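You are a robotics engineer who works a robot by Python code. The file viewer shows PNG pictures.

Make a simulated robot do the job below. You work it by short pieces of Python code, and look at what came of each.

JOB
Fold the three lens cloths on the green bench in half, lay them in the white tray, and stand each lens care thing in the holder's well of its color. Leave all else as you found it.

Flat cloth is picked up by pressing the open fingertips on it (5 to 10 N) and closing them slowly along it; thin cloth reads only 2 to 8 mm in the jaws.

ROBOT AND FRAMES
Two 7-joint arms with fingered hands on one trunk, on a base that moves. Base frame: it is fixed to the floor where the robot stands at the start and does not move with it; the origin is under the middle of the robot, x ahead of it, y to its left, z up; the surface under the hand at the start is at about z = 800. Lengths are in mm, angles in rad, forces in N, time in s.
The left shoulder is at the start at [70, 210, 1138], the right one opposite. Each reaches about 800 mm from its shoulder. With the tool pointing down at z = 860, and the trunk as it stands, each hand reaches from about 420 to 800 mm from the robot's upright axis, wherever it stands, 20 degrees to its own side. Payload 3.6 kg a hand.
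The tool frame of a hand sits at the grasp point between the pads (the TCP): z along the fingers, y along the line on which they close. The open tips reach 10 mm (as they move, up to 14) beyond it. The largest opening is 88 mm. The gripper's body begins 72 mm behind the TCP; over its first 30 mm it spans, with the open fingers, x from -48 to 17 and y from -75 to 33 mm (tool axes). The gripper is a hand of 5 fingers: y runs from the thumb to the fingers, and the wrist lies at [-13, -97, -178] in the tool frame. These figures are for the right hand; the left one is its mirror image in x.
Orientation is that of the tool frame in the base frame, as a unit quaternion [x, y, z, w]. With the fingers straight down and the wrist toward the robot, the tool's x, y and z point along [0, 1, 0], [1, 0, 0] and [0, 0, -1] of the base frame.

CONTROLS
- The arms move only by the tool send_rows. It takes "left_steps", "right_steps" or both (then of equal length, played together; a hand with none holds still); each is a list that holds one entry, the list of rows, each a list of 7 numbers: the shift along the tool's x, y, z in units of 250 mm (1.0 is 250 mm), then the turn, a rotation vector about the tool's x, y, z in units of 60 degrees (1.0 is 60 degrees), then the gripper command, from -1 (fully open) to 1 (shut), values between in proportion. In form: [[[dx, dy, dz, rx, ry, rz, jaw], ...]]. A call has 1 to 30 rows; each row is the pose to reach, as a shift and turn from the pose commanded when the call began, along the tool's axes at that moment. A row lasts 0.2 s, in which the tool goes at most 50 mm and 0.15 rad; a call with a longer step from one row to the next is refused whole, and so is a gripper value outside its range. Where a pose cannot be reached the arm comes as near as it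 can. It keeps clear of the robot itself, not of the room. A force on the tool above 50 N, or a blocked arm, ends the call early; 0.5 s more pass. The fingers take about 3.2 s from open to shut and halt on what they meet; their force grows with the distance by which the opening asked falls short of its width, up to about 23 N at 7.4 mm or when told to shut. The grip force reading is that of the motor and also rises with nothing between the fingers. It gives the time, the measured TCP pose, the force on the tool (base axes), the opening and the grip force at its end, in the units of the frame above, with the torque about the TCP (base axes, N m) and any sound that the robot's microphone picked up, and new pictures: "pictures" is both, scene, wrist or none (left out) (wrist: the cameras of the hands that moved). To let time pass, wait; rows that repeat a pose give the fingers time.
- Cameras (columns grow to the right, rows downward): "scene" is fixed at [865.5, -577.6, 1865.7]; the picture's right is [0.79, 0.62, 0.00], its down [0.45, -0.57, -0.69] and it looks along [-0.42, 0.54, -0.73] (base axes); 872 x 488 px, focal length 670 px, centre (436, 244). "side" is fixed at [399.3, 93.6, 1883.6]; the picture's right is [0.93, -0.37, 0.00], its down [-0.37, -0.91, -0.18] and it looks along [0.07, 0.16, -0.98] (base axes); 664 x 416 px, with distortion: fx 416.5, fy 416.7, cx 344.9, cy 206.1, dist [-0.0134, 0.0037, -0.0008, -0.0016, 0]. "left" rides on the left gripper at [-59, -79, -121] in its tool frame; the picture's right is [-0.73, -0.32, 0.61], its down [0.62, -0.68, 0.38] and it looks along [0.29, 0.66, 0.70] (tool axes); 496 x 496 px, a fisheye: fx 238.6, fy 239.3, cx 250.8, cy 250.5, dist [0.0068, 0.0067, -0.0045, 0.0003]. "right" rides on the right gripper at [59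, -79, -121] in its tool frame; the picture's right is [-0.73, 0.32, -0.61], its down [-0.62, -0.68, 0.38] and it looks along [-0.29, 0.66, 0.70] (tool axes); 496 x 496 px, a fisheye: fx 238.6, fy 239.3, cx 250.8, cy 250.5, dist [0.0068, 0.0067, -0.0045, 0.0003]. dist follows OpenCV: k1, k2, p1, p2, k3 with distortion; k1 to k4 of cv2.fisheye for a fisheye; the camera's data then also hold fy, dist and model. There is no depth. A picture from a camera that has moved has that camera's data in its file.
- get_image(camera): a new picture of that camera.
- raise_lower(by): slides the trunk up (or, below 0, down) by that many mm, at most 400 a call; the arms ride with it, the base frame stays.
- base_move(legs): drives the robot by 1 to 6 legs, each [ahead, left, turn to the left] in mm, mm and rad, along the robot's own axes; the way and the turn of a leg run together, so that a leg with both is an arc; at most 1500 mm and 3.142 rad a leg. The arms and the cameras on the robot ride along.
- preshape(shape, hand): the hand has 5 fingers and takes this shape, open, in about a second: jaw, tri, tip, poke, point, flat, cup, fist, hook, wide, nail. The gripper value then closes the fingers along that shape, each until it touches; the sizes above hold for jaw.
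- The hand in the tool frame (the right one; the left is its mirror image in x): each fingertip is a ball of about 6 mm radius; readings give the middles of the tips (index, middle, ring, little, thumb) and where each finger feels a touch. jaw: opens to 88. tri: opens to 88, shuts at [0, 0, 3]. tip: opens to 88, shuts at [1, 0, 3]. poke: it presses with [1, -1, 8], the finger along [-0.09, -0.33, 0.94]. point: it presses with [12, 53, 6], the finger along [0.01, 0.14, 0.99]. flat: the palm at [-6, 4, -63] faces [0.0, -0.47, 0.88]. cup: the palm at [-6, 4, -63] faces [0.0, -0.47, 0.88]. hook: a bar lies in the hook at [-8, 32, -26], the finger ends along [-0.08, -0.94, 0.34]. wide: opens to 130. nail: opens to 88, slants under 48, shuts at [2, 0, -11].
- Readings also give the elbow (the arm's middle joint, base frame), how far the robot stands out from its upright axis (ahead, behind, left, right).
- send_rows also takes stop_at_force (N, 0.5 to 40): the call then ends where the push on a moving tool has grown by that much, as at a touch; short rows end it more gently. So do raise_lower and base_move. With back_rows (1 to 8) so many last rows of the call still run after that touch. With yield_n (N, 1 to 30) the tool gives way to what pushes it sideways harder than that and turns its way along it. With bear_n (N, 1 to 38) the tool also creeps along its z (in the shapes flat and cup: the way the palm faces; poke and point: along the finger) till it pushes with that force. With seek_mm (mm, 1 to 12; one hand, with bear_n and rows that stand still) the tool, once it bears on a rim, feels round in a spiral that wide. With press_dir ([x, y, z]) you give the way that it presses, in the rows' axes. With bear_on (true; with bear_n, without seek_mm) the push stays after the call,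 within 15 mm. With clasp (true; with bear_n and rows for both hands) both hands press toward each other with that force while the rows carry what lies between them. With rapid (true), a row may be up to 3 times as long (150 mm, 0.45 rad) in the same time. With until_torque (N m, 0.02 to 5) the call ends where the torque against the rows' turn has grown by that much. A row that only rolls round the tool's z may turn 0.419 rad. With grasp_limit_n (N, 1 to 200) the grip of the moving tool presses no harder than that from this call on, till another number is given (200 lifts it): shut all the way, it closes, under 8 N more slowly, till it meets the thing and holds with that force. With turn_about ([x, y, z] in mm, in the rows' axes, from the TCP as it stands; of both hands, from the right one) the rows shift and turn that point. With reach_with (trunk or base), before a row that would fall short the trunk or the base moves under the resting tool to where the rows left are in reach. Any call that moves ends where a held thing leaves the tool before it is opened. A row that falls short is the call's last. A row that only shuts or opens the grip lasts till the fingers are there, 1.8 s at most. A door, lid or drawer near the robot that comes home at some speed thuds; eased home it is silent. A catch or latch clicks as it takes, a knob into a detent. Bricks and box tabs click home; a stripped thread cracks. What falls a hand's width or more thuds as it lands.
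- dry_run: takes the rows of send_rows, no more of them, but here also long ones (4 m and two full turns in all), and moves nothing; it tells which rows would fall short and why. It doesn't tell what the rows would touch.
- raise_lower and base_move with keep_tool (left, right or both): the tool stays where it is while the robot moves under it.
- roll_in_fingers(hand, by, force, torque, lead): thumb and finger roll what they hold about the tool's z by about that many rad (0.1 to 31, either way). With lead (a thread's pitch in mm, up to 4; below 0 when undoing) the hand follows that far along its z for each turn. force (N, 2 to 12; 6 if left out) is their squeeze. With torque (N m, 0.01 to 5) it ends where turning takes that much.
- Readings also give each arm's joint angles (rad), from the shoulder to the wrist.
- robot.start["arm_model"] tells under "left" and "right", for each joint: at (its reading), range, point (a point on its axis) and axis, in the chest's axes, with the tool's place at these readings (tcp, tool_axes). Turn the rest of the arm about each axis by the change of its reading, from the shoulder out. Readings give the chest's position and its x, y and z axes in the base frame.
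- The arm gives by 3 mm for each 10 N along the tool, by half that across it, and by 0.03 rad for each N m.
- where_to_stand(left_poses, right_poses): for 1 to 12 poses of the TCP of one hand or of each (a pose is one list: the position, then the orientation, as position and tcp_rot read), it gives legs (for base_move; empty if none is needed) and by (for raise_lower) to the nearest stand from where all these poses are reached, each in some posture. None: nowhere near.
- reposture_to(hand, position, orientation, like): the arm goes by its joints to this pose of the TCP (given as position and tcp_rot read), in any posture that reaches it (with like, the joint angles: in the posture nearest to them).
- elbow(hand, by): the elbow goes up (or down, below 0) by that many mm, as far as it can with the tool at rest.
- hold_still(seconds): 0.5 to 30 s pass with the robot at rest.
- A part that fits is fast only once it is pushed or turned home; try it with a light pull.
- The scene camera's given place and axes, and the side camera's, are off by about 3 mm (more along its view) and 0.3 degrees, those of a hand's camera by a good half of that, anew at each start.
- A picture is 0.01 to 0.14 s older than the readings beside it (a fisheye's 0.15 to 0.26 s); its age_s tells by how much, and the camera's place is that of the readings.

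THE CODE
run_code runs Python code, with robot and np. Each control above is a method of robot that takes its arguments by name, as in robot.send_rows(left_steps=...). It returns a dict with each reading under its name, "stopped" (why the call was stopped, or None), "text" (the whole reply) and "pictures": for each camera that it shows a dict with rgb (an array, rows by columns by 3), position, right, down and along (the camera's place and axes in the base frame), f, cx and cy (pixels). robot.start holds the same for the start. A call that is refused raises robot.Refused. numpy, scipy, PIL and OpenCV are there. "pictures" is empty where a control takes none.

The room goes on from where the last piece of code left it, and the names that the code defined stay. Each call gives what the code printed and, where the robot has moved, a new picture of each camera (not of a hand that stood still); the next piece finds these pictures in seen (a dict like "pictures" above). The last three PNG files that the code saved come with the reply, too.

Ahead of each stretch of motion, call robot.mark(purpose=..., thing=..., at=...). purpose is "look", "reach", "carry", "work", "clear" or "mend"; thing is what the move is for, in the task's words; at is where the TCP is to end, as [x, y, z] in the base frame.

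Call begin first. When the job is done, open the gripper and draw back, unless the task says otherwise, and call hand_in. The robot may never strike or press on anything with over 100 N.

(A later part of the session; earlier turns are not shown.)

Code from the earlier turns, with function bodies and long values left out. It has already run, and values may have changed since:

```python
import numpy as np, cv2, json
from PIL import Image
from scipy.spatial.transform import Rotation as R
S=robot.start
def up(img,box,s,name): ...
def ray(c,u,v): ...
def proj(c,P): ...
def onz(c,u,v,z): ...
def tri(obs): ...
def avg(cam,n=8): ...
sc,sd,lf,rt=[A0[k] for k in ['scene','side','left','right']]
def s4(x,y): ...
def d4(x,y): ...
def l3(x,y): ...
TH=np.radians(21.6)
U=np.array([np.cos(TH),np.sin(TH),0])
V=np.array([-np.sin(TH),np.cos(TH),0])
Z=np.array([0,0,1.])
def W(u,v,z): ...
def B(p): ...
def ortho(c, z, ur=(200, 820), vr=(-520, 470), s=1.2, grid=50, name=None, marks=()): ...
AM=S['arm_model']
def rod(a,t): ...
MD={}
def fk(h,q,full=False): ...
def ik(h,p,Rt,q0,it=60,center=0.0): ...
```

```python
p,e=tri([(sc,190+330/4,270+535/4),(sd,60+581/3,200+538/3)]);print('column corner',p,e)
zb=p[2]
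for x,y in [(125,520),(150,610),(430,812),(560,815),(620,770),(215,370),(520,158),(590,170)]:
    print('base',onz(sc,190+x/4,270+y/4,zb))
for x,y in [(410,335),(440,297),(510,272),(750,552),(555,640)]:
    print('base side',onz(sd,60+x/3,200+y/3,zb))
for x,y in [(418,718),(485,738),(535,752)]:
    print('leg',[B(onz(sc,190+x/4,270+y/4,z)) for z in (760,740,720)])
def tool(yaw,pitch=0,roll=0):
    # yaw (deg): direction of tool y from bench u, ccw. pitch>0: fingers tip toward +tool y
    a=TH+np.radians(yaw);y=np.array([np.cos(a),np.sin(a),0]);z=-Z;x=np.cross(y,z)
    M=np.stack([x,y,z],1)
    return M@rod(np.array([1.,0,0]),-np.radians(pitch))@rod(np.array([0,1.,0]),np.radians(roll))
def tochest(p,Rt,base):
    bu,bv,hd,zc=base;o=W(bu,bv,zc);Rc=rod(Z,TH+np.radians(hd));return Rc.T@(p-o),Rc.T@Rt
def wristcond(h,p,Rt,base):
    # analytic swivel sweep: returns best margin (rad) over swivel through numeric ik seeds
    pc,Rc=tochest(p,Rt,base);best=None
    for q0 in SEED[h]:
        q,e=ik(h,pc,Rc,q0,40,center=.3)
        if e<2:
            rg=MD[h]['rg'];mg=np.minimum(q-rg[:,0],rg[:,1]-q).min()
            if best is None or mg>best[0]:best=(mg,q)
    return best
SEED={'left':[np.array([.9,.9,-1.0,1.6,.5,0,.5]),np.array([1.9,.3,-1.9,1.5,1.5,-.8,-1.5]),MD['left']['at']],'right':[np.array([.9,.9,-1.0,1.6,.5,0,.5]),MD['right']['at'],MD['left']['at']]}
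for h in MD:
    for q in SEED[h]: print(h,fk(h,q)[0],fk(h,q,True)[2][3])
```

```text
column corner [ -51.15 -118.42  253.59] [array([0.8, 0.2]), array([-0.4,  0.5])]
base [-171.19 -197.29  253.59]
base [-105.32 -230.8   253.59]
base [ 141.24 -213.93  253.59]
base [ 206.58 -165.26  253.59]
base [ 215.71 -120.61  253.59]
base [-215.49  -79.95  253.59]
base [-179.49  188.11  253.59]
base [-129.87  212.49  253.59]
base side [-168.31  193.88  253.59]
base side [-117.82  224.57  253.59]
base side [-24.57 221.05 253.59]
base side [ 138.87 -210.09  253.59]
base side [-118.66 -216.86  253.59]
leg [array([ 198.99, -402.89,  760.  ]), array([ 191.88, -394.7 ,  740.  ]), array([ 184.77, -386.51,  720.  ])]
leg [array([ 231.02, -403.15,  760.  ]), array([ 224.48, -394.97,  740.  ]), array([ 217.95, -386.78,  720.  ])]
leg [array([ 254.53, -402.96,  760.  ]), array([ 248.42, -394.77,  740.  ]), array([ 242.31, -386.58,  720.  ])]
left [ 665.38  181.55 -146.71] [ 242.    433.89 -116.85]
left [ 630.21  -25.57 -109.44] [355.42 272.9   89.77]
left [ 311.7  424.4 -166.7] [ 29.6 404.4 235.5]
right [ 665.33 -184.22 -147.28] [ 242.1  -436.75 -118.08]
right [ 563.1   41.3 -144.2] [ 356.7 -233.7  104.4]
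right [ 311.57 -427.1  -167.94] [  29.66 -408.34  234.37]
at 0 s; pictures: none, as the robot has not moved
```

```python
PS=np.radians(np.arange(-180,180,5.))
_m=MD['right'];_p0,_R0,_pts0,_=fk('right',np.zeros(7),True)
E0=np.array([29.8,0,-306.7]);F0=np.array([-28.5,0,-291.2])
WT=_R0.T@(_pts0[5]-_p0);print(WT)
RG=_m['rg'];MIR=np.diag([1,-1,1.]);MX=np.diag([-1,1,1.])
q4s=np.linspace(0.25,2.6,400);d4s=np.array([np.linalg.norm(E0+rod(np.array([0,-1.,0]),t)@F0) for t in q4s])
def aik(h,pc,Rc):
    "all swivels: q (n,7), margin, elbow, wrist (chest frame)"
    if h=='left': pc=MIR@pc;Rc=MIR@Rc@MX
    Sh=np.array([67.6,-210.3,0]);w=pc+Rc@WT;d=w-Sh;L=np.linalg.norm(d)
    if L>d4s[0] or L<d4s[-1]: return None
    q4=np.interp(-L,-d4s,q4s);R4=rod(np.array([0,-1.,0]),q4);w0=E0+R4@F0
    n=d/L;a=np.cross(w0/L,n);s=np.linalg.norm(a);Ra=rod(a/s,np.arctan2(s,w0@n/L))
    R3=R.from_rotvec(PS[:,None]*n).as_matrix()@Ra
    e=-R.from_matrix(R3).as_euler('YXZ')
    e2=np.stack([e[:,0]+np.pi,np.pi-e[:,1],e[:,2]+np.pi],1)
    Rw=np.transpose(R3@R4,(0,2,1))@(Rc@_R0.T)
    f=-R.from_matrix(Rw).as_euler('ZYZ');f2=np.stack([f[:,0]+np.pi,-f[:,1],f[:,2]+np.pi],1)
    Q=np.concatenate([np.c_[a_,np.full(len(PS),q4),b_] for a_ in(e,e2) for b_ in (f,f2)])
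    Q=(Q+np.pi)%(2*np.pi)-np.pi
    el=np.tile(Sh+R3@E0,(4,1))
    mg=np.minimum(Q-RG[:,0],RG[:,1]-Q);mg[:,3]=np.minimum(mg[:,3],(q4-.25)*.6)
    mg=mg.min(1)
    if h=='left': el=el@MIR;w=MIR@w
    return Q,mg,el,w
import warnings;warnings.filterwarnings('ignore')
def best(h,p,Rt,base):
    r=aik(h,*tochest(p,Rt,base))
    if r is None:return -1,None,None
    Q,mg,el,w=r;sg=1 if h=='left' else -1
    mg=np.where((el[:,2]+base[3]>1000)&((sg*el[:,1]>215)|(el[:,0]>260)),mg,-1)
    i=mg.argmax();return mg[i],Q[i],el[i]
print(best('right',np.array(S['right_position']),tool(-21.6),(0,0,-21.6,1138)))
def score(base,near,yl,yr,vcs,du=75,det=False):
    out=[]
    for h,yaw in(('left',yl),('right',yr)):
        o=-du if h==near else du
        ps=[(317+o,vc,z) for vc in vcs for z in(808,940)]+[(607+o,-200,930),(607+o,-310,820)]
        out.append([best(h,W(*p),tool(yaw),base)[0] for p in ps])
    return np.array(out) if det else np.min(out)
import itertools,time
for vcs in [(-273,),(0,),(275,)]:
    t=time.time();res=[]
    for near,(yl,yr) in itertools.product(['left','right'],[(-90,90),(-90,-90),(90,90)]):
        rr=[]
        for bu,bv,hd,zc in itertools.product([-100,-50,0],[-300,-200,-100,0],[-40,-20,0,20,40],[1140,1220]):
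            b=(bu,bv,hd,zc)
            # quick reject
            o=-75 if near=='left' else 75
            if best('left',W(607+o,-310,820),tool(yl),b)[0]<0 or best('right',W(607-o,-200,930),tool(yr),b)[0]<0: continue
            rr.append((round(score(b,near,yl,yr,vcs),2),b))
        rr.sort(reverse=True);print(vcs,near,yl,yr,rr[:3])
    print(time.time()-t)
```

```text
[ -12.55  -96.81 -177.87]
(np.float64(0.41231392501106034), array([ 2.1 ,  0.07, -2.15,  1.53,  1.46, -0.98,  1.53]), array([ 341.67, -207.23,  140.82]))
(-273,) left -90 90 [(np.float64(0.14), (0, -300, 20, 1140))]
(-273,) left -90 -90 []
(-273,) left 90 90 []
(-273,) right -90 90 []
(-273,) right -90 -90 []
(-273,) right 90 90 []
0.10230112075805664
(0,) left -90 90 [(np.float64(0.14), (0, -300, 20, 1140))]
(0,) left -90 -90 []
(0,) left 90 90 []
(0,) right -90 90 []
(0,) right -90 -90 []
(0,) right 90 90 []
0.09909391403198242
(275,) left -90 90 [(np.float64(-1.0), (0, -300, 20, 1140))]
(275,) left -90 -90 []
(275,) left 90 90 []
(275,) right -90 90 []
(275,) right -90 -90 []
(275,) right 90 90 []
0.09924197196960449
at 0 s; pictures: none, as the robot has not moved
```

```python
def legclear(b):
    bu,bv,hd,_=b;m=1e9
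    for lu,lv in [(210,-375),(210,375)]:
        d=rod(Z,-np.radians(hd))@np.array([lu-bu,lv-bv,0]);q=np.abs(d[:2])-np.array([232,228])+90
        m=min(m,np.linalg.norm(np.maximum(q,0))+min(max(q),0)-90-28)
    # column to bench edge
    for cx,cy in [(-50,-120),(-50,120),(-210,120),(-210,-120)]:
        m=min(m,174-(bu+(rod(Z,np.radians(hd))@[cx,cy,0])[0]))
    return m
def sc_place(b,near,yl,yr,du=68,uc=600):
    m=9
    for h,yaw in(('left',yl),('right',yr)):
        o=-du if h==near else du
        for v,z in[(-310,820),(-190,930)]:
            m=min(m,best(h,W(uc+o,v,z),tool(yaw),b)[0])
            if m<0:return m
    return m
def sc_pick(b,near,yl,yr,vc,du=68):
    m=9
    for h,yaw in(('left',yl),('right',yr)):
        o=-du if h==near else du
        for z in(808,950):
            m=min(m,best(h,W(317+o,vc,z),tool(yaw),b)[0])
            if m<0:return m
    return m
for near,(yl,yr) in itertools.product(['left','right'],[(-90,90),(-90,-90),(90,90)]):
    rr=[]
    for b in itertools.product([-50,0,50,100,150],[-400,-300,-200,-150,-100,-50,0,50,100],[-75,-60,-45,-30,-15,0,15,30,45],[1100,1160,1220]):
        if legclear(b)<25: continue
        s=sc_place(b,near,yl,yr)
        if s>0: rr.append((round(float(s),2),b))
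    rr.sort(reverse=True);print(near,yl,yr,len(rr),rr[:8])
    for vc in(-273,0,275):
        r2=sorted([(round(float(min(s,sc_pick(b,near,yl,yr,vc))),2),b) for s,b in rr],reverse=True)
        print('    ',vc,[x for x in r2[:4] if x[0]>0])
```

```text
left -90 90 21 [(0.35, (150, -50, -15, 1160)), (0.33, (150, -50, -15, 1100)), (0.27, (150, -50, -15, 1220)), (0.25, (150, 0, -15, 1160)), (0.24, (150, 0, -15, 1100)), (0.22, (150, -50, 0, 1100)), (0.2, (150, -50, 0, 1160)), (0.17, (150, -50, 0, 1220))]
     -273 [(0.12, (150, -50, -15, 1220)), (0.09, (150, 0, -15, 1220)), (0.09, (100, -50, -15, 1100)), (0.08, (100, -50, 0, 1220))]
     0 []
     275 [(0.06, (150, -100, 15, 1100)), (0.05, (150, -100, 15, 1160)), (0.02, (150, -100, 15, 1220))]
left -90 -90 16 [(0.07, (150, 0, -15, 1220)), (0.06, (150, 50, -15, 1220)), (0.06, (150, 50, -15, 1160)), (0.06, (150, -50, 0, 1220)), (0.04, (150, 50, -15, 1100)), (0.04, (150, 0, -15, 1160)), (0.03, (150, -50, -15, 1220)), (0.03, (150, -50, -15, 1160))]
     -273 []
     0 []
     275 []
left 90 90 0 []
     -273 []
     0 []
     275 []
right -90 90 17 [(0.47, (150, -50, -15, 1100)), (0.42, (100, -50, -30, 1160)), (0.4, (150, -50, -15, 1160)), (0.39, (100, -50, -30, 1100)), (0.38, (100, -50, -30, 1220)), (0.32, (100, 0, -30, 1160)), (0.32, (100, 0, -30, 1100)), (0.26, (150, -50, -15, 1220))]
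     -273 [(0.15, (50, -50, -30, 1160)), (0.14, (100, 50, -30, 1100)), (0.14, (50, -50, -30, 1100)), (0.13, (100, 0, -30, 1220))]
     0 []
     275 []
right -90 -90 11 [(0.12, (100, 50, -30, 1100)), (0.1, (150, -50, -15, 1100)), (0.08, (100, -50, -15, 1100)), (0.07, (150, -50, -15, 1220)), (0.07, (150, -50, -15, 1160)), (0.05, (150, 0, -15, 1160)), (0.05, (150, 0, -15, 1100)), (0.04, (100, 0, -30, 1220))]
     -273 []
     0 []
     275 []
right 90 90 0 []
     -273 []
     0 []
     275 []
at 0 s; pictures: none, as the robot has not moved
```

```python
near,yl,yr='right',-90,90
rr=[]
for b in itertools.product([60,80,100,120,140],[-100,-75,-50,-25,0,25],[-40,-35,-30,-25,-20],[1110,1140,1170,1200]):
    if legclear(b)<30: continue
    s=sc_place(b,near,yl,yr)
    if s>0: rr.append((round(float(s),2),b,round(legclear(b))))
rr.sort(reverse=True)
for bu in [60,80,100,120,140]: print([x for x in rr if x[1][0]==bu][:4])
for vc in(-273,0,275):
    r2=[]
    for b in itertools.product([-200,-150,-100,-50,0],np.arange(-150,451,50),[-30,-22,-10],[1140,1180]):
        if legclear(b)<30: continue
        s=sc_pick(b,near,yl,yr,vc)
        if s>0.33:r2.append((round(np.hypot(b[0]-110,b[1]+50)),round(float(s),2),tuple(int(x) for x in b)))
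    r2.sort();print(vc,r2[:10])
```

```text
[(0.31, (60, -50, -30, 1140), 47), (0.3, (60, -50, -30, 1110), 47), (0.29, (60, -50, -30, 1170), 47), (0.26, (60, -50, -25, 1110), 43)]
[(0.38, (80, -50, -30, 1170), 36), (0.37, (80, -50, -25, 1110), 34), (0.37, (80, -50, -30, 1140), 36), (0.36, (80, -50, -30, 1110), 36)]
[(0.38, (100, -25, -25, 1110), 52), (0.38, (100, -25, -30, 1170), 51), (0.37, (100, -25, -30, 1140), 51), (0.37, (100, -50, -35, 1200), 31)]
[(0.42, (120, -25, -25, 1140), 48), (0.42, (120, -25, -25, 1110), 48), (0.42, (120, -25, -30, 1200), 37), (0.42, (120, -25, -30, 1170), 37)]
[(0.44, (140, -25, -20, 1110), 40), (0.4, (140, -25, -20, 1140), 40), (0.35, (140, -25, -20, 1170), 40), (0.34, (140, 0, -20, 1110), 40)]
-273 [(110, 0.34, (0, -50, -30, 1180)), (121, 0.4, (0, 0, -30, 1140)), (121, 0.41, (0, 0, -30, 1180)), (149, 0.35, (0, 50, -30, 1140)), (149, 0.37, (0, 50, -30, 1180)), (149, 0.37, (0, 50, -22, 1180)), (149, 0.39, (0, 50, -22, 1140)), (160, 0.39, (-50, -50, -22, 1140)), (160, 0.41, (-50, -50, -22, 1180)), (160, 0.52, (-50, -50, -30, 1140))]
0 [(160, 0.34, (-50, -50, -10, 1140)), (160, 0.36, (-50, -50, -10, 1180)), (168, 0.4, (-50, -100, -10, 1140)), (168, 0.41, (-50, -100, -10, 1180)), (189, 0.34, (-50, 50, -22, 1140)), (189, 0.36, (-50, 50, -22, 1180)), (189, 0.39, (-50, -150, -10, 1140)), (189, 0.39, (-50, -150, -10, 1180)), (210, 0.45, (-100, -50, -22, 1140)), (210, 0.46, (-100, -50, -22, 1180))]
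275 [(256, 0.4, (-50, 150, -10, 1140)), (256, 0.42, (-50, 150, -10, 1180)), (290, 0.46, (-100, 150, -10, 1180)), (290, 0.47, (-100, 150, -10, 1140)), (326, 0.39, (-100, 200, -22, 1140)), (326, 0.39, (-100, 200, -22, 1180)), (326, 0.57, (-100, 200, -10, 1140)), (326, 0.59, (-100, 200, -10, 1180)), (328, 0.41, (-150, 150, -10, 1180)), (328, 0.42, (-150, 150, -10, 1140))]
at 0 s; pictures: none, as the robot has not moved
```

```python
from scipy.interpolate import PchipInterpolator
from scipy.spatial.transform import Slerp
ST=dict(S)
def upd(r):
    for k,v in r.items():
        if k!='pictures': ST[k]=v
    return r
def pose(h): return np.array(ST[h+'_position'],float),R.from_quat(ST[h+'_tcp_rot']).as_matrix()
def jaw(w,mx=88.): return float(np.clip(1-2*w/mx,-1,1))
JW={'left':-1.,'right':-1.}
def curve(h,wps,start=None):
    "wps: list of (pos,R or None,jaw or None). returns f(s), cost"
    p0,R0=start or pose(h);ps=[p0];Rs=[R0];js=[JW[h]]
    for w in wps:
        ps.append(np.array(w[0],float));Rs.append(Rs[-1] if len(w)<2 or w[1] is None else w[1]);js.append(js[-1] if len(w)<3 or w[2] is None else w[2])
    return np.array(ps),Rs,np.array(js)
def plan(paths,step=36,astep=.12,n=None,ease=True):
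    C={h:curve(h,w) for h,w in paths.items()}
    seg=np.max([[max(np.linalg.norm(c[0][i+1]-c[0][i])/step,R.from_matrix(c[1][i+1]@c[1][i].T).magnitude()/astep,abs(c[2][i+1]-c[2][i])/.125,.3) for i in range(len(c[0])-1)] for c in C.values()],0)
    t=np.r_[0,np.cumsum(seg)];T=t[-1]
    if n is None: n=int(np.ceil(T+(2 if ease else 0)))
    w=np.ones(n)
    if ease and n>=4: w[0]=.4;w[1]=.8;w[-1]=.35;w[-2]=.7
    s=np.clip(np.cumsum(w)/w.sum()*T,0,T)
    out={}
    for h,(ps,Rs,js) in C.items():
        P=PchipInterpolator(t,B(ps))(s);P=P[:,:1]*U+P[:,1:2]*V+P[:,2:]*Z
        out[h]=(P,Slerp(t,R.from_matrix(Rs))(s).as_matrix(),np.interp(s,t,js))
    return out
def torows(h,P,Rs,js):
    p0,R0=pose(h)
    return [[*map(float,R0.T@(p-p0)/250),*map(float,R.from_matrix(R0.T@r).as_rotvec()/(np.pi/3)),float(np.clip(j,-1,1))] for p,r,j in zip(P,Rs,js)]
def show(r=None,hs=('left','right')):
    r=r or ST
    print('t',r['time'],'stopped',r['stopped'],'base',B(np.r_[r['robot x, y, heading'][:2],0])[:2],round(np.degrees(r['robot x, y, heading'][2]-TH),1),'chest z',r['chest position'][2])
    for h in hs:
        p,Rm=pose(h);y=B(Rm[:,1]);z=B(Rm[:,2])
        print(h,B(p),'yaw %.1f'%np.degrees(np.arctan2(y[1],y[0])),'z',np.round(z,3).tolist(),'F',B(np.array(r[h+'_contact_force'])),'w',r[h+'_gripper_width'],'g',r[h+'_grasp_force'],'q',np.array(r[h+'_joint angles']),'el',B(np.array(r[h+'_elbow'])).round())
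def dry(paths,**k):
    pl=plan(paths,**k);a={h+'_steps':[torows(h,*pl[h])[:30]] for h in pl}
    r=robot.dry_run(**a);print('rows',len(next(iter(pl.values()))[0]),r['text']);return r
def go(paths,step=36,astep=.12,n=None,ease=True,**kw):
    pl=plan(paths,step,astep,n,ease);N=len(next(iter(pl.values()))[0])
    for i in range(0,N,30):
        a={h+'_steps':[torows(h,*[x[i:i+30] for x in pl[h]])] for h in pl}
        r=upd(robot.send_rows(**a,**kw))
        for h in pl: JW[h]=float(pl[h][2][i:i+30][-1])
        if r['stopped']:break
    return r
def mark(purpose,thing,p): robot.mark(purpose=purpose,thing=thing,at=[float(x) for x in p])
# cloth outline from colour
def clothmask(c,col,z=801,ur=(170,470),vr=(-420,-130)):
    im=ortho(c,z,ur,vr,2,0);hsv=cv2.cvtColor(im,cv2.COLOR_RGB2HSV).astype(int)
    if col=='orange':m=(hsv[...,0]>5)&(hsv[...,0]<24)&(hsv[...,1]>130)&(hsv[...,2]>90)
    elif col=='pink':m=((hsv[...,0]>160)|(hsv[...,0]<5))&(hsv[...,1]>40)&(hsv[...,2]>130)
    else:m=(hsv[...,1]<42)&(hsv[...,2]>118)
    n,l,st,_=cv2.connectedComponentsWithStats(m.astype(np.uint8));m=l==1+st[1:,4].argmax()
    return m,im
def edges(c,col,us,ur=(170,470),vr=(-420,-130),z=801):
    m,_=clothmask(c,col,z,ur,vr)
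    for u in us:
        x=np.nonzero(m[int((ur[1]-u)*2)])[0]
        if len(x):a,b=vr[1]-x[0]/2,vr[1]-x[-1]/2;print('  u',u,'v',a,b,'mid',(a+b)/2,'w',a-b)
for c in (sc,rt): print('cam');edges(c,'orange',[200,230,250,280,317,350,385,410,430])
print(sc_pick((0,0,-21.6,1138),near,yl,yr,-273))
RL,RR=tool(-90),tool(90)
dry({'left':[(W(420,20,985),tool(-60),None),(W(385,-273,860),RL,jaw(56))],'right':[(W(380,-270,960),tool(45),None),(W(249,-271,860),RR,jaw(56))]});
```

```text
cam
  u 200 v -143.0 -391.5 mid -267.25 w 248.5
  u 230 v -146.0 -392.0 mid -269.0 w 246.0
  u 250 v -146.0 -394.0 mid -270.0 w 248.0
  u 280 v -147.0 -398.0 mid -272.5 w 251.0
  u 317 v -148.5 -402.5 mid -275.5 w 254.0
  u 350 v -151.5 -402.0 mid -276.75 w 250.5
  u 385 v -154.5 -400.0 mid -277.25 w 245.5
  u 410 v -154.0 -399.0 mid -276.5 w 245.0
  u 430 v -152.5 -399.0 mid -275.75 w 246.5
cam
  u 280 v -338.0 -401.5 mid -369.75 w 63.5
  u 317 v -150.5 -406.0 mid -278.25 w 255.5
  u 350 v -153.5 -407.5 mid -280.5 w 254.0
  u 385 v -155.0 -404.0 mid -279.5 w 249.0
  u 410 v -154.5 -402.0 mid -278.25 w 247.5
  u 430 v -152.5 -402.5 mid -277.5 w 250.0
0.2765740112919093
rows 21 left hand would fall short: row 6, 7, 8, 9, 10, 17, 18, 19, 20, 21 (row 6: joint 2, 4 at its end (1 is at the shoulder); short by 18.0 mm and 0.035 rad; another posture of the arm reaches the last pose; with reach_with the robot looks for a place from which the rows are in reach)
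right hand would fall short: row 10, 11, 12, 13, 14, 15, 16, 17, 18, 19, 20, 21 (row 10: joint 7 at its end (1 is at the shoulder); short by 6.0 mm and 0.052 rad; another posture of the arm reaches the last pose; with reach_with the robot looks for a place from which the rows are in reach)
left fingertips at the last pose, as now bent (base frame): [[471.0, -160.0, 859.0], [484.0, -156.0, 858.0], [497.0, -151.0, 861.0], [508.0, -144.0, 877.0], [439.0, -67.0, 860.0]]
right fingertips at the last pose, as now bent (base frame): [[308.0, -118.0, 858.0], [320.0, -111.0, 857.0], [333.0, -106.0, 860.0], [346.0, -103.0, 876.0], [349.0, -208.0, 859.0]]
at 0 s; pictures: scene, side
```

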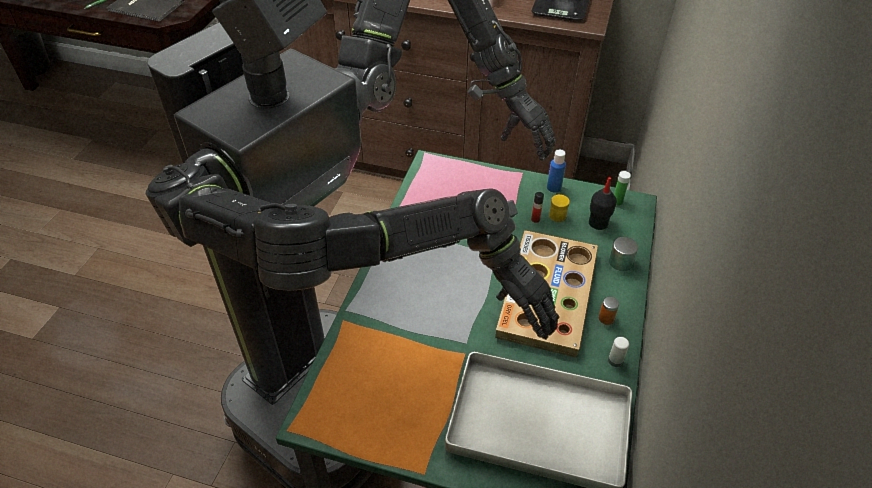

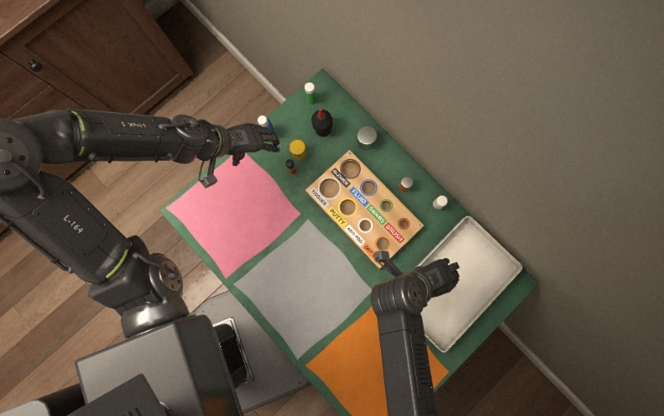

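```python
def listsol(h,p,Rt,base,thr=.12):
    r=aik(h,*tochest(p,Rt,base))
    if r is None: print('  out');return
    Q,mg,el,w=r;n=len(PS)
    for b in range(4):
        idx=[i for i in range(b*n,(b+1)*n) if mg[i]>thr and el[i,2]>-150]
        for i in idx[::3]: print('  br',b,Q[i],'m %.2f'%mg[i],el[i].round())
b0=(0,0,-21.6,1138);bT=(100,-25,-27,1150)
for h,o,Rt in(('left',68,RL),('right',-68,RR)):
    print(h,'pick');listsol(h,W(317+o,-273,810),Rt,b0)
    print(h,'lift');listsol(h,W(317+o,-273,950),Rt,b0)
    print(h,'place');listsol(h,W(600+o,-310,820),Rt,bT)
    print(h,'above');listsol(h,W(600+o,-200,930),Rt,bT)
```

```text
left pick
  br 0 [ 1.83 -0.04 -2.41  1.61  1.13 -0.16  0.92] m 0.16 [369. 179.  57.]
  br 0 [ 1.69  0.09 -2.22  1.61  1.24 -0.34  0.63] m 0.35 [375. 213.  20.]
  br 0 [ 1.53  0.18 -2.01  1.61  1.21 -0.52  0.47] m 0.56 [373. 239. -24.]
  br 0 [ 1.36  0.24 -1.79  1.61  1.14 -0.7   0.34] m 0.64 [364. 255. -71.]
  br 0 [ 1.17  0.26 -1.55  1.61  1.05 -0.87  0.22] m 0.55 [ 347.  260. -119.]
  br 1 [ 1.83 -0.04 -2.41  1.61 -2.01  0.16 -2.22] m 0.16 [369. 179.  57.]
  br 1 [ 1.69  0.09 -2.22  1.61 -1.9   0.34 -2.51] m 0.35 [375. 213.  20.]
  br 1 [ 1.53  0.18 -2.01  1.61 -1.94  0.52 -2.67] m 0.33 [373. 239. -24.]
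  br 1 [ 1.36  0.24 -1.79  1.61 -2.01  0.7  -2.8 ] m 0.20 [364. 255. -71.]
left lift
  br 0 [ 2.23 -0.02 -2.38  1.73  2.43 -0.2  -0.13] m 0.19 [323. 184. 170.]
  br 0 [ 2.08  0.11 -2.19  1.73  1.88 -0.37  0.27] m 0.37 [344. 220. 135.]
  br 0 [ 1.91  0.21 -1.99  1.73  1.64 -0.57  0.36] m 0.57 [360. 247.  90.]
  br 0 [ 1.72  0.27 -1.77  1.73  1.48 -0.77  0.35] m 0.64 [369. 263.  39.]
  br 0 [ 1.52  0.28 -1.54  1.73  1.34 -0.97  0.31] m 0.44 [370. 268. -15.]
  br 0 [ 1.32  0.26 -1.31  1.73  1.21 -1.17  0.24] m 0.25 [364. 260. -69.]
  br 1 [ 2.27 -0.07 -2.43  1.73 -0.33  0.16  2.68] m 0.13 [315. 171. 179.]
  br 1 [ 1.97  0.18 -2.06  1.73 -1.44  0.5  -2.8 ] m 0.20 [356. 239. 106.]
  br 1 [ 1.78  0.25 -1.85  1.73 -1.62  0.71 -2.78] m 0.22 [367. 259.  56.]
  br 1 [ 1.58  0.28 -1.62  1.73 -1.76  0.91 -2.82] m 0.19 [370. 268.   3.]
  br 1 [ 1.38  0.27 -1.39  1.73 -1.89  1.1  -2.88] m 0.12 [367. 264. -51.]
left place
  br 0 [ 1.56  0.12 -2.25  0.86  2.61 -0.55 -0.89] m 0.25 [375. 225. -23.]
  br 0 [ 1.47  0.18 -2.    0.86  2.25 -0.62 -0.74] m 0.37 [371. 239. -44.]
  br 0 [ 1.36  0.21 -1.74  0.86  1.94 -0.72 -0.65] m 0.37 [366. 246. -68.]
  br 0 [ 1.25  0.22 -1.48  0.86  1.68 -0.83 -0.62] m 0.37 [359. 247. -93.]
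  br 0 [ 1.15  0.19 -1.21  0.86  1.44 -0.94 -0.62] m 0.37 [ 351.  241. -116.]
  br 0 [ 1.05  0.14 -0.96  0.86  1.22 -1.05 -0.65] m 0.37 [ 343.  229. -137.]
  br 1 [ 1.61  0.08 -2.42  0.86 -0.26  0.52  2.11] m 0.15 [376. 214. -10.]
  br 1 [ 1.53  0.15 -2.17  0.86 -0.66  0.57  2.31] m 0.37 [374. 230. -29.]
  br 1 [ 1.43  0.19 -1.91  0.86 -1.    0.65  2.44] m 0.37 [370. 242. -52.]
  br 1 [ 1.33  0.22 -1.65  0.86 -1.29  0.75  2.51] m 0.37 [364. 247. -76.]
  br 1 [ 1.22  0.21 -1.39  0.86 -1.55  0.86  2.53] m 0.37 [ 357.  246. -101.]
  br 1 [ 1.11  0.18 -1.13  0.86 -1.78  0.97  2.52] m 0.37 [ 349.  238. -124.]
  br 1 [ 1.02  0.12 -0.88  0.86 -1.99  1.08  2.48] m 0.33 [ 340.  224. -143.]
left above
  br 0 [ 1.97  0.5  -2.37  1.44  2.57 -0.52 -0.8 ] m 0.19 [334. 338.  88.]
  br 0 [ 1.81  0.6  -2.09  1.44  2.18 -0.64 -0.57] m 0.48 [331. 362.  49.]
  br 0 [ 1.62  0.66 -1.77  1.44  1.9  -0.8  -0.45] m 0.61 [328. 375.   6.]
  br 0 [ 1.4   0.67 -1.44  1.44  1.67 -0.97 -0.4 ] m 0.44 [324. 376. -40.]
  br 0 [ 1.2   0.62 -1.12  1.44  1.48 -1.15 -0.4 ] m 0.26 [320. 366. -84.]
  br 1 [ 1.97  0.5  -2.37  1.44 -0.57  0.52  2.34] m 0.19 [334. 338.  88.]
  br 1 [ 1.81  0.6  -2.09  1.44 -0.96  0.64  2.57] m 0.43 [331. 362.  49.]
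  br 1 [ 1.62  0.66 -1.77  1.44 -1.25  0.8   2.69] m 0.31 [328. 375.   6.]
  br 1 [ 1.4   0.67 -1.44  1.44 -1.47  0.97  2.74] m 0.26 [324. 376. -40.]
  br 1 [ 1.2   0.62 -1.12  1.44 -1.66  1.15  2.74] m 0.26 [320. 366. -84.]
right pick
  br 0 [ 1.81  0.96 -2.41  2.1   2.15 -0.63 -1.38] m 0.16 [ 260. -450.   24.]
  br 0 [ 1.46  1.09 -1.97  2.1   1.91 -0.84 -1.23] m 0.41 [ 231. -470.  -30.]
  br 0 [ 0.96  1.11 -1.39  2.1   1.75 -1.06 -1.16] m 0.35 [ 203. -473.  -87.]
  br 0 [ 0.55  1.02 -0.88  2.1   1.62 -1.29 -1.13] m 0.12 [ 178. -459. -144.]
  br 1 [ 1.81  0.96 -2.41  2.1  -0.99  0.63  1.76] m 0.16 [ 260. -450.   24.]
  br 1 [ 1.46  1.09 -1.97  2.1  -1.23  0.84  1.91] m 0.41 [ 231. -470.  -30.]
  br 1 [ 0.96  1.11 -1.39  2.1  -1.39  1.06  1.99] m 0.35 [ 203. -473.  -87.]
  br 1 [ 0.55  1.02 -0.88  2.1  -1.53  1.29  2.01] m 0.12 [ 178. -459. -144.]
right lift
  br 0 [ 2.25  1.05 -2.4   2.24  2.35 -0.9  -1.26] m 0.16 [ 213. -467.   89.]
  br 0 [ 1.81  1.18 -1.87  2.24  2.15 -1.09 -1.08] m 0.28 [ 209. -483.   25.]
  br 1 [ 2.25  1.05 -2.4   2.24 -0.79  0.9   1.88] m 0.16 [ 213. -467.   89.]
  br 1 [ 1.81  1.18 -1.87  2.24 -0.99  1.09  2.06] m 0.28 [ 209. -483.   25.]
  br 2 [-0.67  2.28  0.43  2.24  2.64 -0.75 -1.52] m 0.23 [ 219. -435.  148.]
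  br 2 [-0.89  2.09  0.74  2.24  2.35 -0.9  -1.26] m 0.26 [ 213. -467.   89.]
  br 3 [-0.59  2.43  0.3   2.24 -0.27  0.69  1.4 ] m 0.14 [ 223. -405.  181.]
  br 3 [-0.73  2.21  0.52  2.24 -0.61  0.8   1.72] m 0.28 [ 217. -447.  129.]
  br 3 [-1.01  2.04  0.89  2.24 -0.86  0.96  1.95] m 0.14 [ 212. -474.   68.]
right place
  br 0 [ 1.63  0.32 -2.25  1.18  2.7  -0.97 -1.76] m 0.16 [ 366. -285.   -1.]
  br 0 [ 1.5   0.4  -1.99  1.18  2.41 -1.05 -1.61] m 0.37 [ 360. -303.  -33.]
  br 0 [ 1.35  0.43 -1.71  1.18  2.14 -1.16 -1.51] m 0.25 [ 350. -313.  -67.]
  br 1 [ 1.7   0.26 -2.42  1.18 -0.23  0.93  1.27] m 0.15 [ 370. -269.   17.]
  br 1 [ 1.59  0.35 -2.17  1.18 -0.54  0.99  1.43] m 0.40 [ 364. -292.  -11.]
  br 1 [ 1.45  0.41 -1.9   1.18 -0.83  1.08  1.57] m 0.33 [ 357. -308.  -44.]
  br 1 [ 1.3   0.44 -1.61  1.18 -1.08  1.2   1.66] m 0.21 [ 347. -314.  -79.]
right above
  br 0 [ 1.89  0.23 -2.18  1.46  2.71 -0.87 -1.42] m 0.15 [ 362. -255.   79.]
  br 0 [ 1.73  0.31 -1.94  1.46  2.4  -0.96 -1.24] m 0.45 [ 366. -276.   38.]
  br 0 [ 1.56  0.35 -1.69  1.46  2.14 -1.1  -1.1 ] m 0.31 [ 366. -287.   -7.]
  br 0 [ 1.38  0.35 -1.43  1.46  1.92 -1.26 -1.02] m 0.15 [ 361. -286.  -53.]
  br 1 [ 2.02  0.11 -2.4   1.46 -0.09  0.82  1.49] m 0.16 [ 354. -225.  113.]
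  br 1 [ 1.89  0.23 -2.18  1.46 -0.43  0.87  1.72] m 0.38 [ 362. -255.   79.]
  br 1 [ 1.73  0.31 -1.94  1.46 -0.74  0.96  1.91] m 0.45 [ 366. -276.   38.]
  br 1 [ 1.56  0.35 -1.69  1.46 -1.    1.1   2.04] m 0.31 [ 366. -287.   -7.]
  br 1 [ 1.38  0.35 -1.43  1.46 -1.23  1.26  2.12] m 0.15 [ 361. -286.  -53.]
at 0 s; pictures: none, as the robot has not moved
```

```python
def curbase():
    c=B(np.array(ST['chest position']));return (c[0],c[1],np.degrees(ST['robot x, y, heading'][2]-TH),c[2])
def fromchest(p,base): return W(base[0],base[1],base[3])+rod(Z,TH+np.radians(base[2]))@p
def nearest(h,p,Rt,base,like):
    Q,mg,el,w=aik(h,*tochest(p,Rt,base));d=np.linalg.norm(Q-like,axis=1)+10*(mg<.1);i=d.argmin();return Q[i]
def jsim(h,q1,q0=None,base=None):
    base=base or curbase();q0=np.array(ST[h+'_joint angles']) if q0 is None else q0
    for s in np.linspace(0,1,9):
        p,Rm,pts,_=fk(h,q0+(q1-q0)*s,True)
        print('  %.2f'%s,'tcp',B(fromchest(p,base)).round(),'wrist',B(fromchest(pts[5],base)).round(),'elbow',B(fromchest(pts[3],base)).round())
qR=nearest('right',W(249,-271,890),RR,curbase(),np.array([1.6,1.1,-1.97,2.2,2.0,-0.9,-1.15]));print(qR);jsim('right',qR)
qL=nearest('left',W(385,-275,890),RL,curbase(),np.array([1.7,.18,-2.0,1.65,1.3,-.5,.45]));print(qL);jsim('left',qL)
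```

```text
[ 1.58  1.17 -1.84  2.22  2.   -1.   -1.11]
  0.00 tcp [ 542. -168.  994.] wrist [ 446. -144. 1171.] elbow [ 249. -348. 1243.]
  0.12 tcp [ 484. -106.  976.] wrist [ 436. -183. 1158.] elbow [ 234. -383. 1228.]
  0.25 tcp [ 461.  -64. 1019.] wrist [ 421. -220. 1143.] elbow [ 215. -416. 1212.]
  0.38 tcp [ 482.  -75. 1076.] wrist [ 402. -254. 1129.] elbow [ 192. -446. 1196.]
  0.50 tcp [ 519. -139. 1093.] wrist [ 380. -285. 1114.] elbow [ 164. -471. 1180.]
  0.62 tcp [ 529. -224. 1050.] wrist [ 354. -312. 1100.] elbow [ 132. -492. 1165.]
  0.75 tcp [ 482. -287.  969.] wrist [ 325. -335. 1088.] elbow [  98. -509. 1152.]
  0.88 tcp [ 378. -301.  901.] wrist [ 294. -355. 1077.] elbow [  61. -521. 1141.]
  1.00 tcp [ 249. -273.  891.] wrist [ 261. -370. 1069.] elbow [  23. -527. 1132.]
[ 1.71  0.2  -1.96  1.7   1.39 -0.59  0.44]
  0.00 tcp [448. 281. 971.] wrist [ 362.  329. 1149.] elbow [ 179.  366. 1374.]
  0.12 tcp [473. 267. 935.] wrist [ 378.  342. 1098.] elbow [ 184.  429. 1300.]
  0.25 tcp [496. 220. 895.] wrist [ 404.  322. 1044.] elbow [ 212.  460. 1217.]
  0.38 tcp [512. 140. 864.] wrist [ 437.  267. 1002.] elbow [ 261.  454. 1143.]
  0.50 tcp [515.  39. 851.] wrist [466. 186. 982.] elbow [ 322.  416. 1091.]
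  0.62 tcp [499. -66. 857.] wrist [481.  89. 986.] elbow [ 382.  351. 1070.]
  0.75 tcp [ 465. -159.  871.] wrist [ 475.  -11. 1009.] elbow [ 428.  269. 1082.]
  0.88 tcp [ 423. -229.  884.] wrist [ 446. -103. 1041.] elbow [ 450.  179. 1120.]
  1.00 tcp [ 386. -276.  891.] wrist [ 398. -179. 1069.] elbow [ 438.   92. 1172.]
at 0 s; pictures: none, as the robot has not moved
```

```python
def repo(h,p,Rt,like):
    r=upd(robot.reposture_to(hand=h,position=[float(x) for x in p],orientation=[float(x) for x in R.from_matrix(Rt).as_quat()],like=[float(x) for x in like]));return r
mark('reach','orange lens cloth',W(249,-271,890))
r=repo('right',W(249,-271,890),RR,qR);print(r['text'][:300]);show()
for path in ([(W(520,170,990),tool(-35),None),(W(490,-60,970),tool(-65),None),(W(385,-275,890),RL,None)],
             [(W(540,250,990),tool(-25),None),(W(540,0,970),tool(-50),None),(W(385,-275,890),RL,None)]):
    dry({'left':path})
```

```text
time: 4.0
left_position: [315.6, 426.3, 969.3]
left_tcp_rot: [0.708, 0.707, -0.002, -0.001]
left_contact_force: [0.0, 0.3, 0.5]
left_torque: [-0.03, 0.04, 0.0]
left_gripper_width: 87.5
left_grasp_force: 0.1
left_shape: jaw
left_fingertips: [[-5.0, 49.0, 1.9], [9.1, 49.7, 3.4], [23.4, 50.4, 0.1], [35
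t 4.0 stopped None base [ 1.28 -0.83] -21.5 chest z 1138.0
left [450.37 280.18 969.3 ] yaw -21.7 z [-0.004, 0.0, -1.0] F [0.11 0.28 0.5 ] w 87.5 g 0.1 q [ 0.22  2.53 -0.94  2.4   0.81  0.03  1.26] el [ 181.  365. 1373.]
right [ 249.66 -271.04  890.  ] yaw 90.0 z [-0.004, 0.001, -1.0] F [0.48 0.13 0.6 ] w 87.8 g 0.0 q [ 1.51  1.17 -1.76  2.22  1.98 -1.03 -1.09] el [  22. -527. 1124.]
rows 20 left hand would fall short: row 9, 10, 11, 12, 13, 14, 15, 16, 17, 18, 19, 20 (row 9: joint 2, 7 at its end (1 is at the shoulder); short by 37.0 mm and 0.07 rad; another posture of the arm reaches the last pose; with reach_with the robot looks for a place from which the rows are in reach)
left fingertips at the last pose, as now bent (base frame): [[472.0, -162.0, 888.0], [485.0, -157.0, 887.0], [498.0, -152.0, 891.0], [509.0, -146.0, 907.0], [440.0, -68.0, 889.0]]
rows 21 left hand would fall short: row 9, 10, 11, 12, 13, 14, 15, 16, 17, 18, 19, 20, 21 (row 9: joint 2, 7 at its end (1 is at the shoulder); short by 23.0 mm and 0.017 rad; another posture of the arm reaches the last pose; with reach_with the robot looks for a place from which the rows are in reach)
left fingertips at the last pose, as now bent (base frame): [[472.0, -162.0, 888.0], [485.0, -157.0, 887.0], [498.0, -152.0, 891.0], [509.0, -146.0, 907.0], [440.0, -68.0, 889.0]]
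at 4 s; pictures: scene, right, side
```

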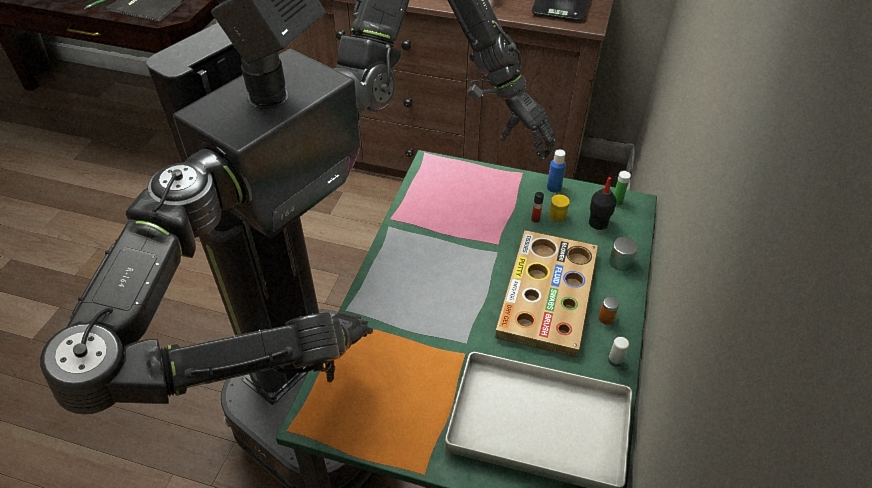

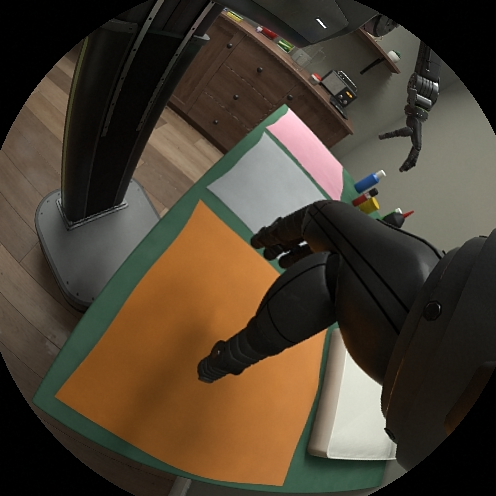

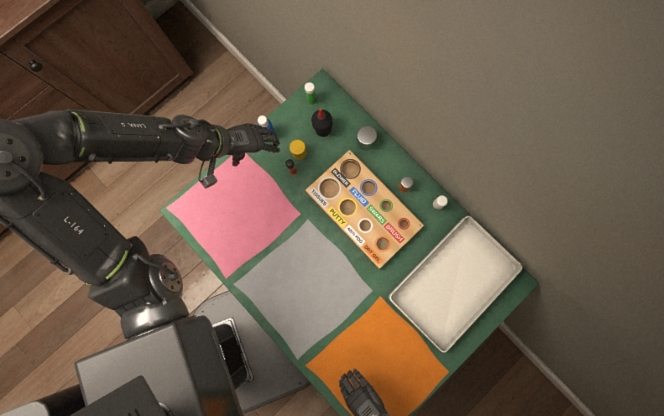

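```python
A1={k:avg(k,12) for k in ['scene','side','right']}
A1['left']=avg('left',8)
OB={'blue':(366,521,17,112),'red':(246,503,10,90),'yellow':(274,549,21,55),'black':(277,642,28,140),'green':(362,678,12,100),'silver':(171,704,25,58),'orange':(10,689,15,52),'white':(-82,719,13,62)}
def handpts(h):
    P=np.array([[5,49,2],[-9,50,3],[-23,50,0],[-36,48,-16],[0,-50,1],[5,55,-30],[-40,55,-40],[0,-50,-40],[15,33,-72],[-48,33,-72],[59,-79,-121],[0,-75,-90]],float)
    return P*[-1,1,1] if h=='left' else P
def clear(Pb):
    out={}
    for k,(v,u,r,hh) in OB.items():
        dr=np.hypot(Pb[...,0]-u,Pb[...,1]-v)-r;dz=Pb[...,2]-800-hh
        out[k]=round(float(np.hypot(np.maximum(dr,0),np.maximum(dz,0)).min()-7))
    return out
def jclear(h,q1,q0=None):
    base=curbase();q0=np.array(ST[h+'_joint angles']) if q0 is None else q0;A=[]
    for s in np.linspace(0,1,40):
        p,Rm=fk(h,q0+(q1-q0)*s);A.append([B(fromchest(p+Rm@x,base)) for x in handpts(h)])
    A=np.array(A);print('  minz',A[...,2].min().round(),clear(A))
for z in(890,930,970):
  for like in ([1.7,.18,-2.0,1.65,1.3,-.5,.45],[2.0,.11,-2.19,1.73,1.88,-.37,.27]):
    q=nearest('left',W(385,-275,z),RL,curbase(),np.array(like));print(z,q);jclear('left',q)
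edges(A1['right'],'orange',[200,230,250,280,317,350,385,410,430])
ortho(A1['right'],801,ur=(150,500),vr=(-440,-100),s=2.5,name='a.png');
```

```text
890 [ 1.71  0.21 -1.96  1.7   1.4  -0.59  0.43]
  minz 842.0 {'blue': 63, 'red': 25, 'yellow': 39, 'black': 51, 'green': 142, 'silver': 94, 'orange': 84, 'white': 127}
890 [ 2.03 -0.   -2.35  1.7   1.73 -0.19  0.44]
  minz 865.0 {'blue': 67, 'red': 23, 'yellow': 48, 'black': 64, 'green': 153, 'silver': 113, 'orange': 106, 'white': 148}
930 [ 1.8   0.22 -1.93  1.72  1.51 -0.62  0.39]
  minz 864.0 {'blue': 66, 'red': 33, 'yellow': 49, 'black': 48, 'green': 142, 'silver': 95, 'orange': 85, 'white': 126}
930 [ 2.03  0.1  -2.2   1.72  1.77 -0.35  0.35]
  minz 877.0 {'blue': 68, 'red': 32, 'yellow': 55, 'black': 57, 'green': 150, 'silver': 107, 'orange': 99, 'white': 140}
970 [ 1.82  0.25 -1.83  1.73  1.58 -0.73  0.34]
  minz 879.0 {'blue': 69, 'red': 32, 'yellow': 56, 'black': 42, 'green': 141, 'silver': 93, 'orange': 85, 'white': 126}
970 [ 2.07  0.15 -2.11  1.73  1.86 -0.46  0.27]
  minz 889.0 {'blue': 70, 'red': 40, 'yellow': 61, 'black': 51, 'green': 148, 'silver': 105, 'orange': 100, 'white': 139}
  u 200 v -145.0 -396.5 mid -270.75 w 251.5
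  u 230 v -147.5 -397.0 mid -272.25 w 249.5
  u 250 v -147.5 -397.5 mid -272.5 w 250.0
  u 280 v -149.0 -402.5 mid -275.75 w 253.5
  u 317 v -151.5 -407.0 mid -279.25 w 255.5
  u 350 v -261.5 -407.0 mid -334.25 w 145.5
  u 385 v -229.5 -405.0 mid -317.25 w 175.5
  u 410 v -205.5 -403.5 mid -304.5 w 198.0
  u 430 v -185.5 -403.0 mid -294.25 w 217.5
at 4 s; pictures: a.png
```

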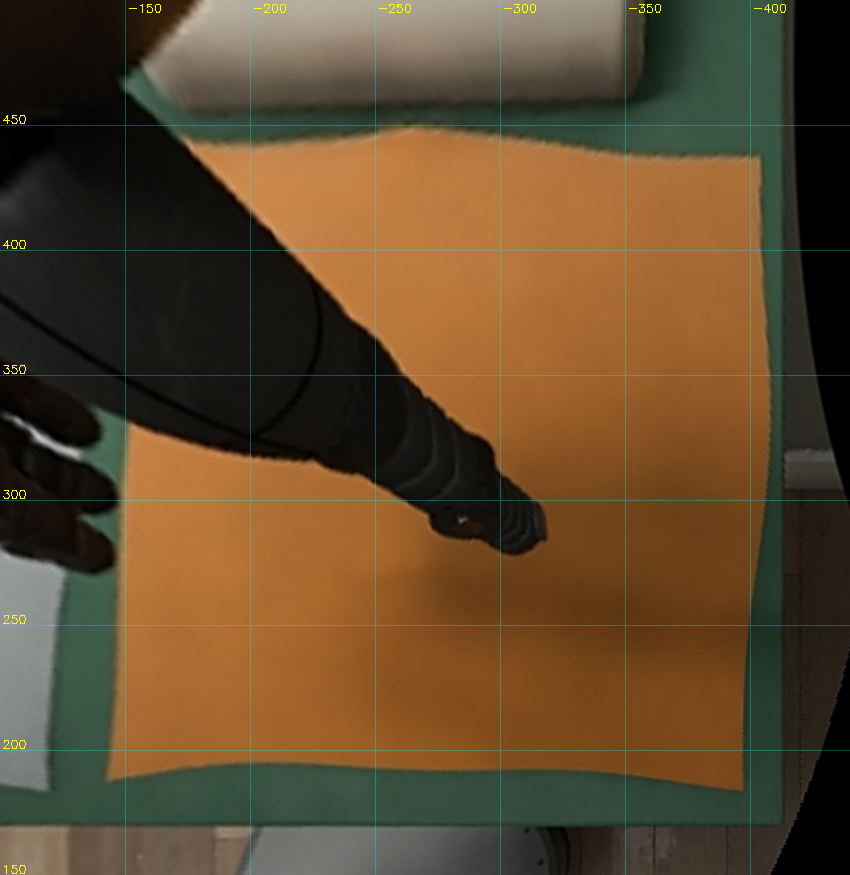

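```python
qL=nearest('left',W(385,-276,965),RL,curbase(),np.array([2.07,.15,-2.11,1.73,1.86,-.46,.27]))
mark('reach','orange lens cloth',W(385,-276,965))
r=repo('left',W(385,-276,965),RL,qL);show()
dry({'left':[(W(385,-276,815),RL,jaw(56))],'right':[(W(249,-272,815),RR,jaw(56))]});
```

```text
t 8.3 stopped None base [ 1.28 -0.83] -21.5 chest z 1138.2
left [ 384.71 -276.    965.3 ] yaw -89.9 z [-0.002, 0.002, -1.0] F [ 0.19 -0.07  0.  ] w 87.8 g 0.1 q [ 2.03  0.17 -2.08  1.75  1.77 -0.48  0.33] el [ 413.   90. 1262.]
right [ 249.46 -272.36  889.3 ] yaw 90.0 z [-0.002, 0.0, -1.0] F [ 0.17 -0.39 -1.  ] w 87.8 g 0.0 q [ 1.51  1.18 -1.76  2.23  1.97 -1.03 -1.09] el [  22. -527. 1124.]
rows 8 every row is in reach
left fingertips at the last pose, as now bent (base frame): [[473.0, -162.0, 813.0], [487.0, -158.0, 812.0], [500.0, -153.0, 815.0], [511.0, -146.0, 831.0], [442.0, -68.0, 814.0]]
right fingertips at the last pose, as now bent (base frame): [[308.0, -116.0, 814.0], [321.0, -110.0, 813.0], [334.0, -105.0, 816.0], [347.0, -102.0, 832.0], [349.0, -207.0, 815.0]]
at 8 s; pictures: scene, left, side
```

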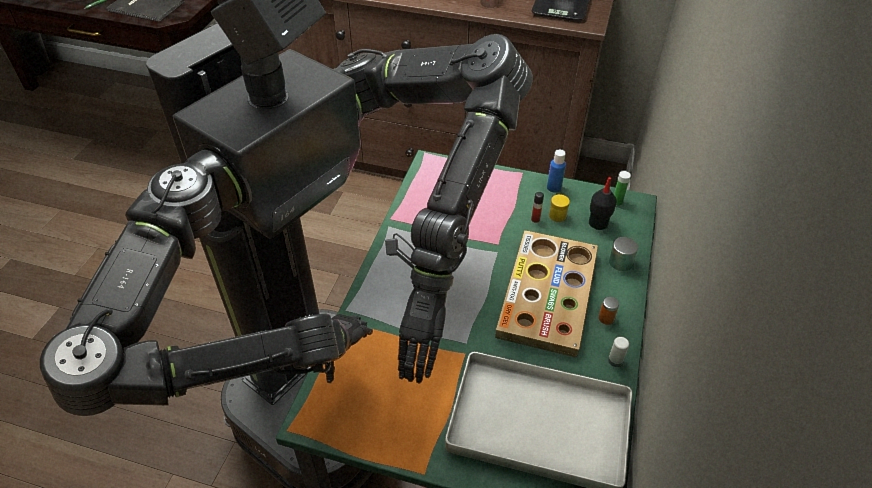

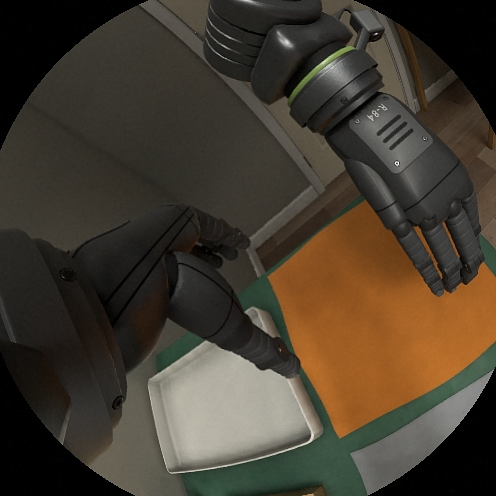

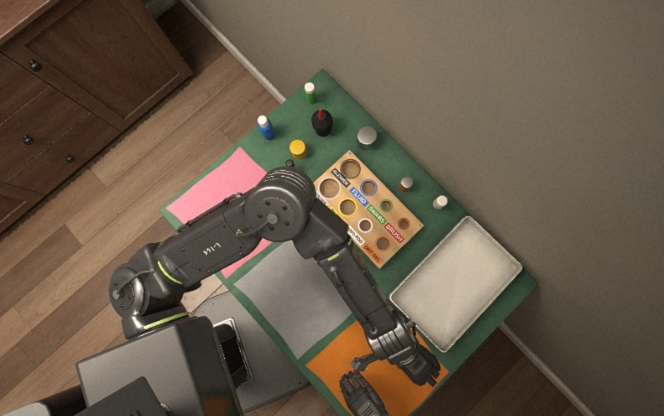

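```python
A2={k:avg(k,12) for k in ['scene','side']}
A2['left']=avg('left',6)
mark('reach','orange lens cloth',W(315,-274,822))
r=go({'left':[(W(382,-276,822),RL,jaw(56))],'right':[(W(246,-272,822),RR,jaw(56))]})
show();print(ST['left_fingertips'],ST['right_fingertips'])
```

```text
t 11.1 stopped None base [ 1.28 -0.83] -21.5 chest z 1138.3
left [ 382.28 -276.44  822.  ] yaw -89.9 z [-0.002, 0.0, -1.0] F [-0.09  0.04  0.9 ] w 56.8 g 0.1 q [ 1.6   0.16 -2.05  1.65  1.2  -0.49  0.56] el [ 437.   79. 1135.]
right [ 245.48 -271.    822.5 ] yaw 90.0 z [-0.002, 0.0, -1.0] F [ 0.78 -0.2   0.3 ] w 56.8 g 0.0 q [ 1.37  1.13 -1.83  2.16  1.86 -0.9  -1.16] el [  30. -524. 1100.]
[[-4.8, 33.6, 2.8], [8.5, 34.1, 2.3], [23.1, 35.3, -0.2], [35.8, 36.2, -10.0], [-0.7, -34.5, 3.4]] [[4.3, 34.9, 3.1], [-8.9, 34.1, 3.0], [-22.7, 34.9, -0.3], [-34.3, 34.8, -10.0], [0.4, -34.2, 2.3]]
at 11 s; pictures: scene, right, left, side
```

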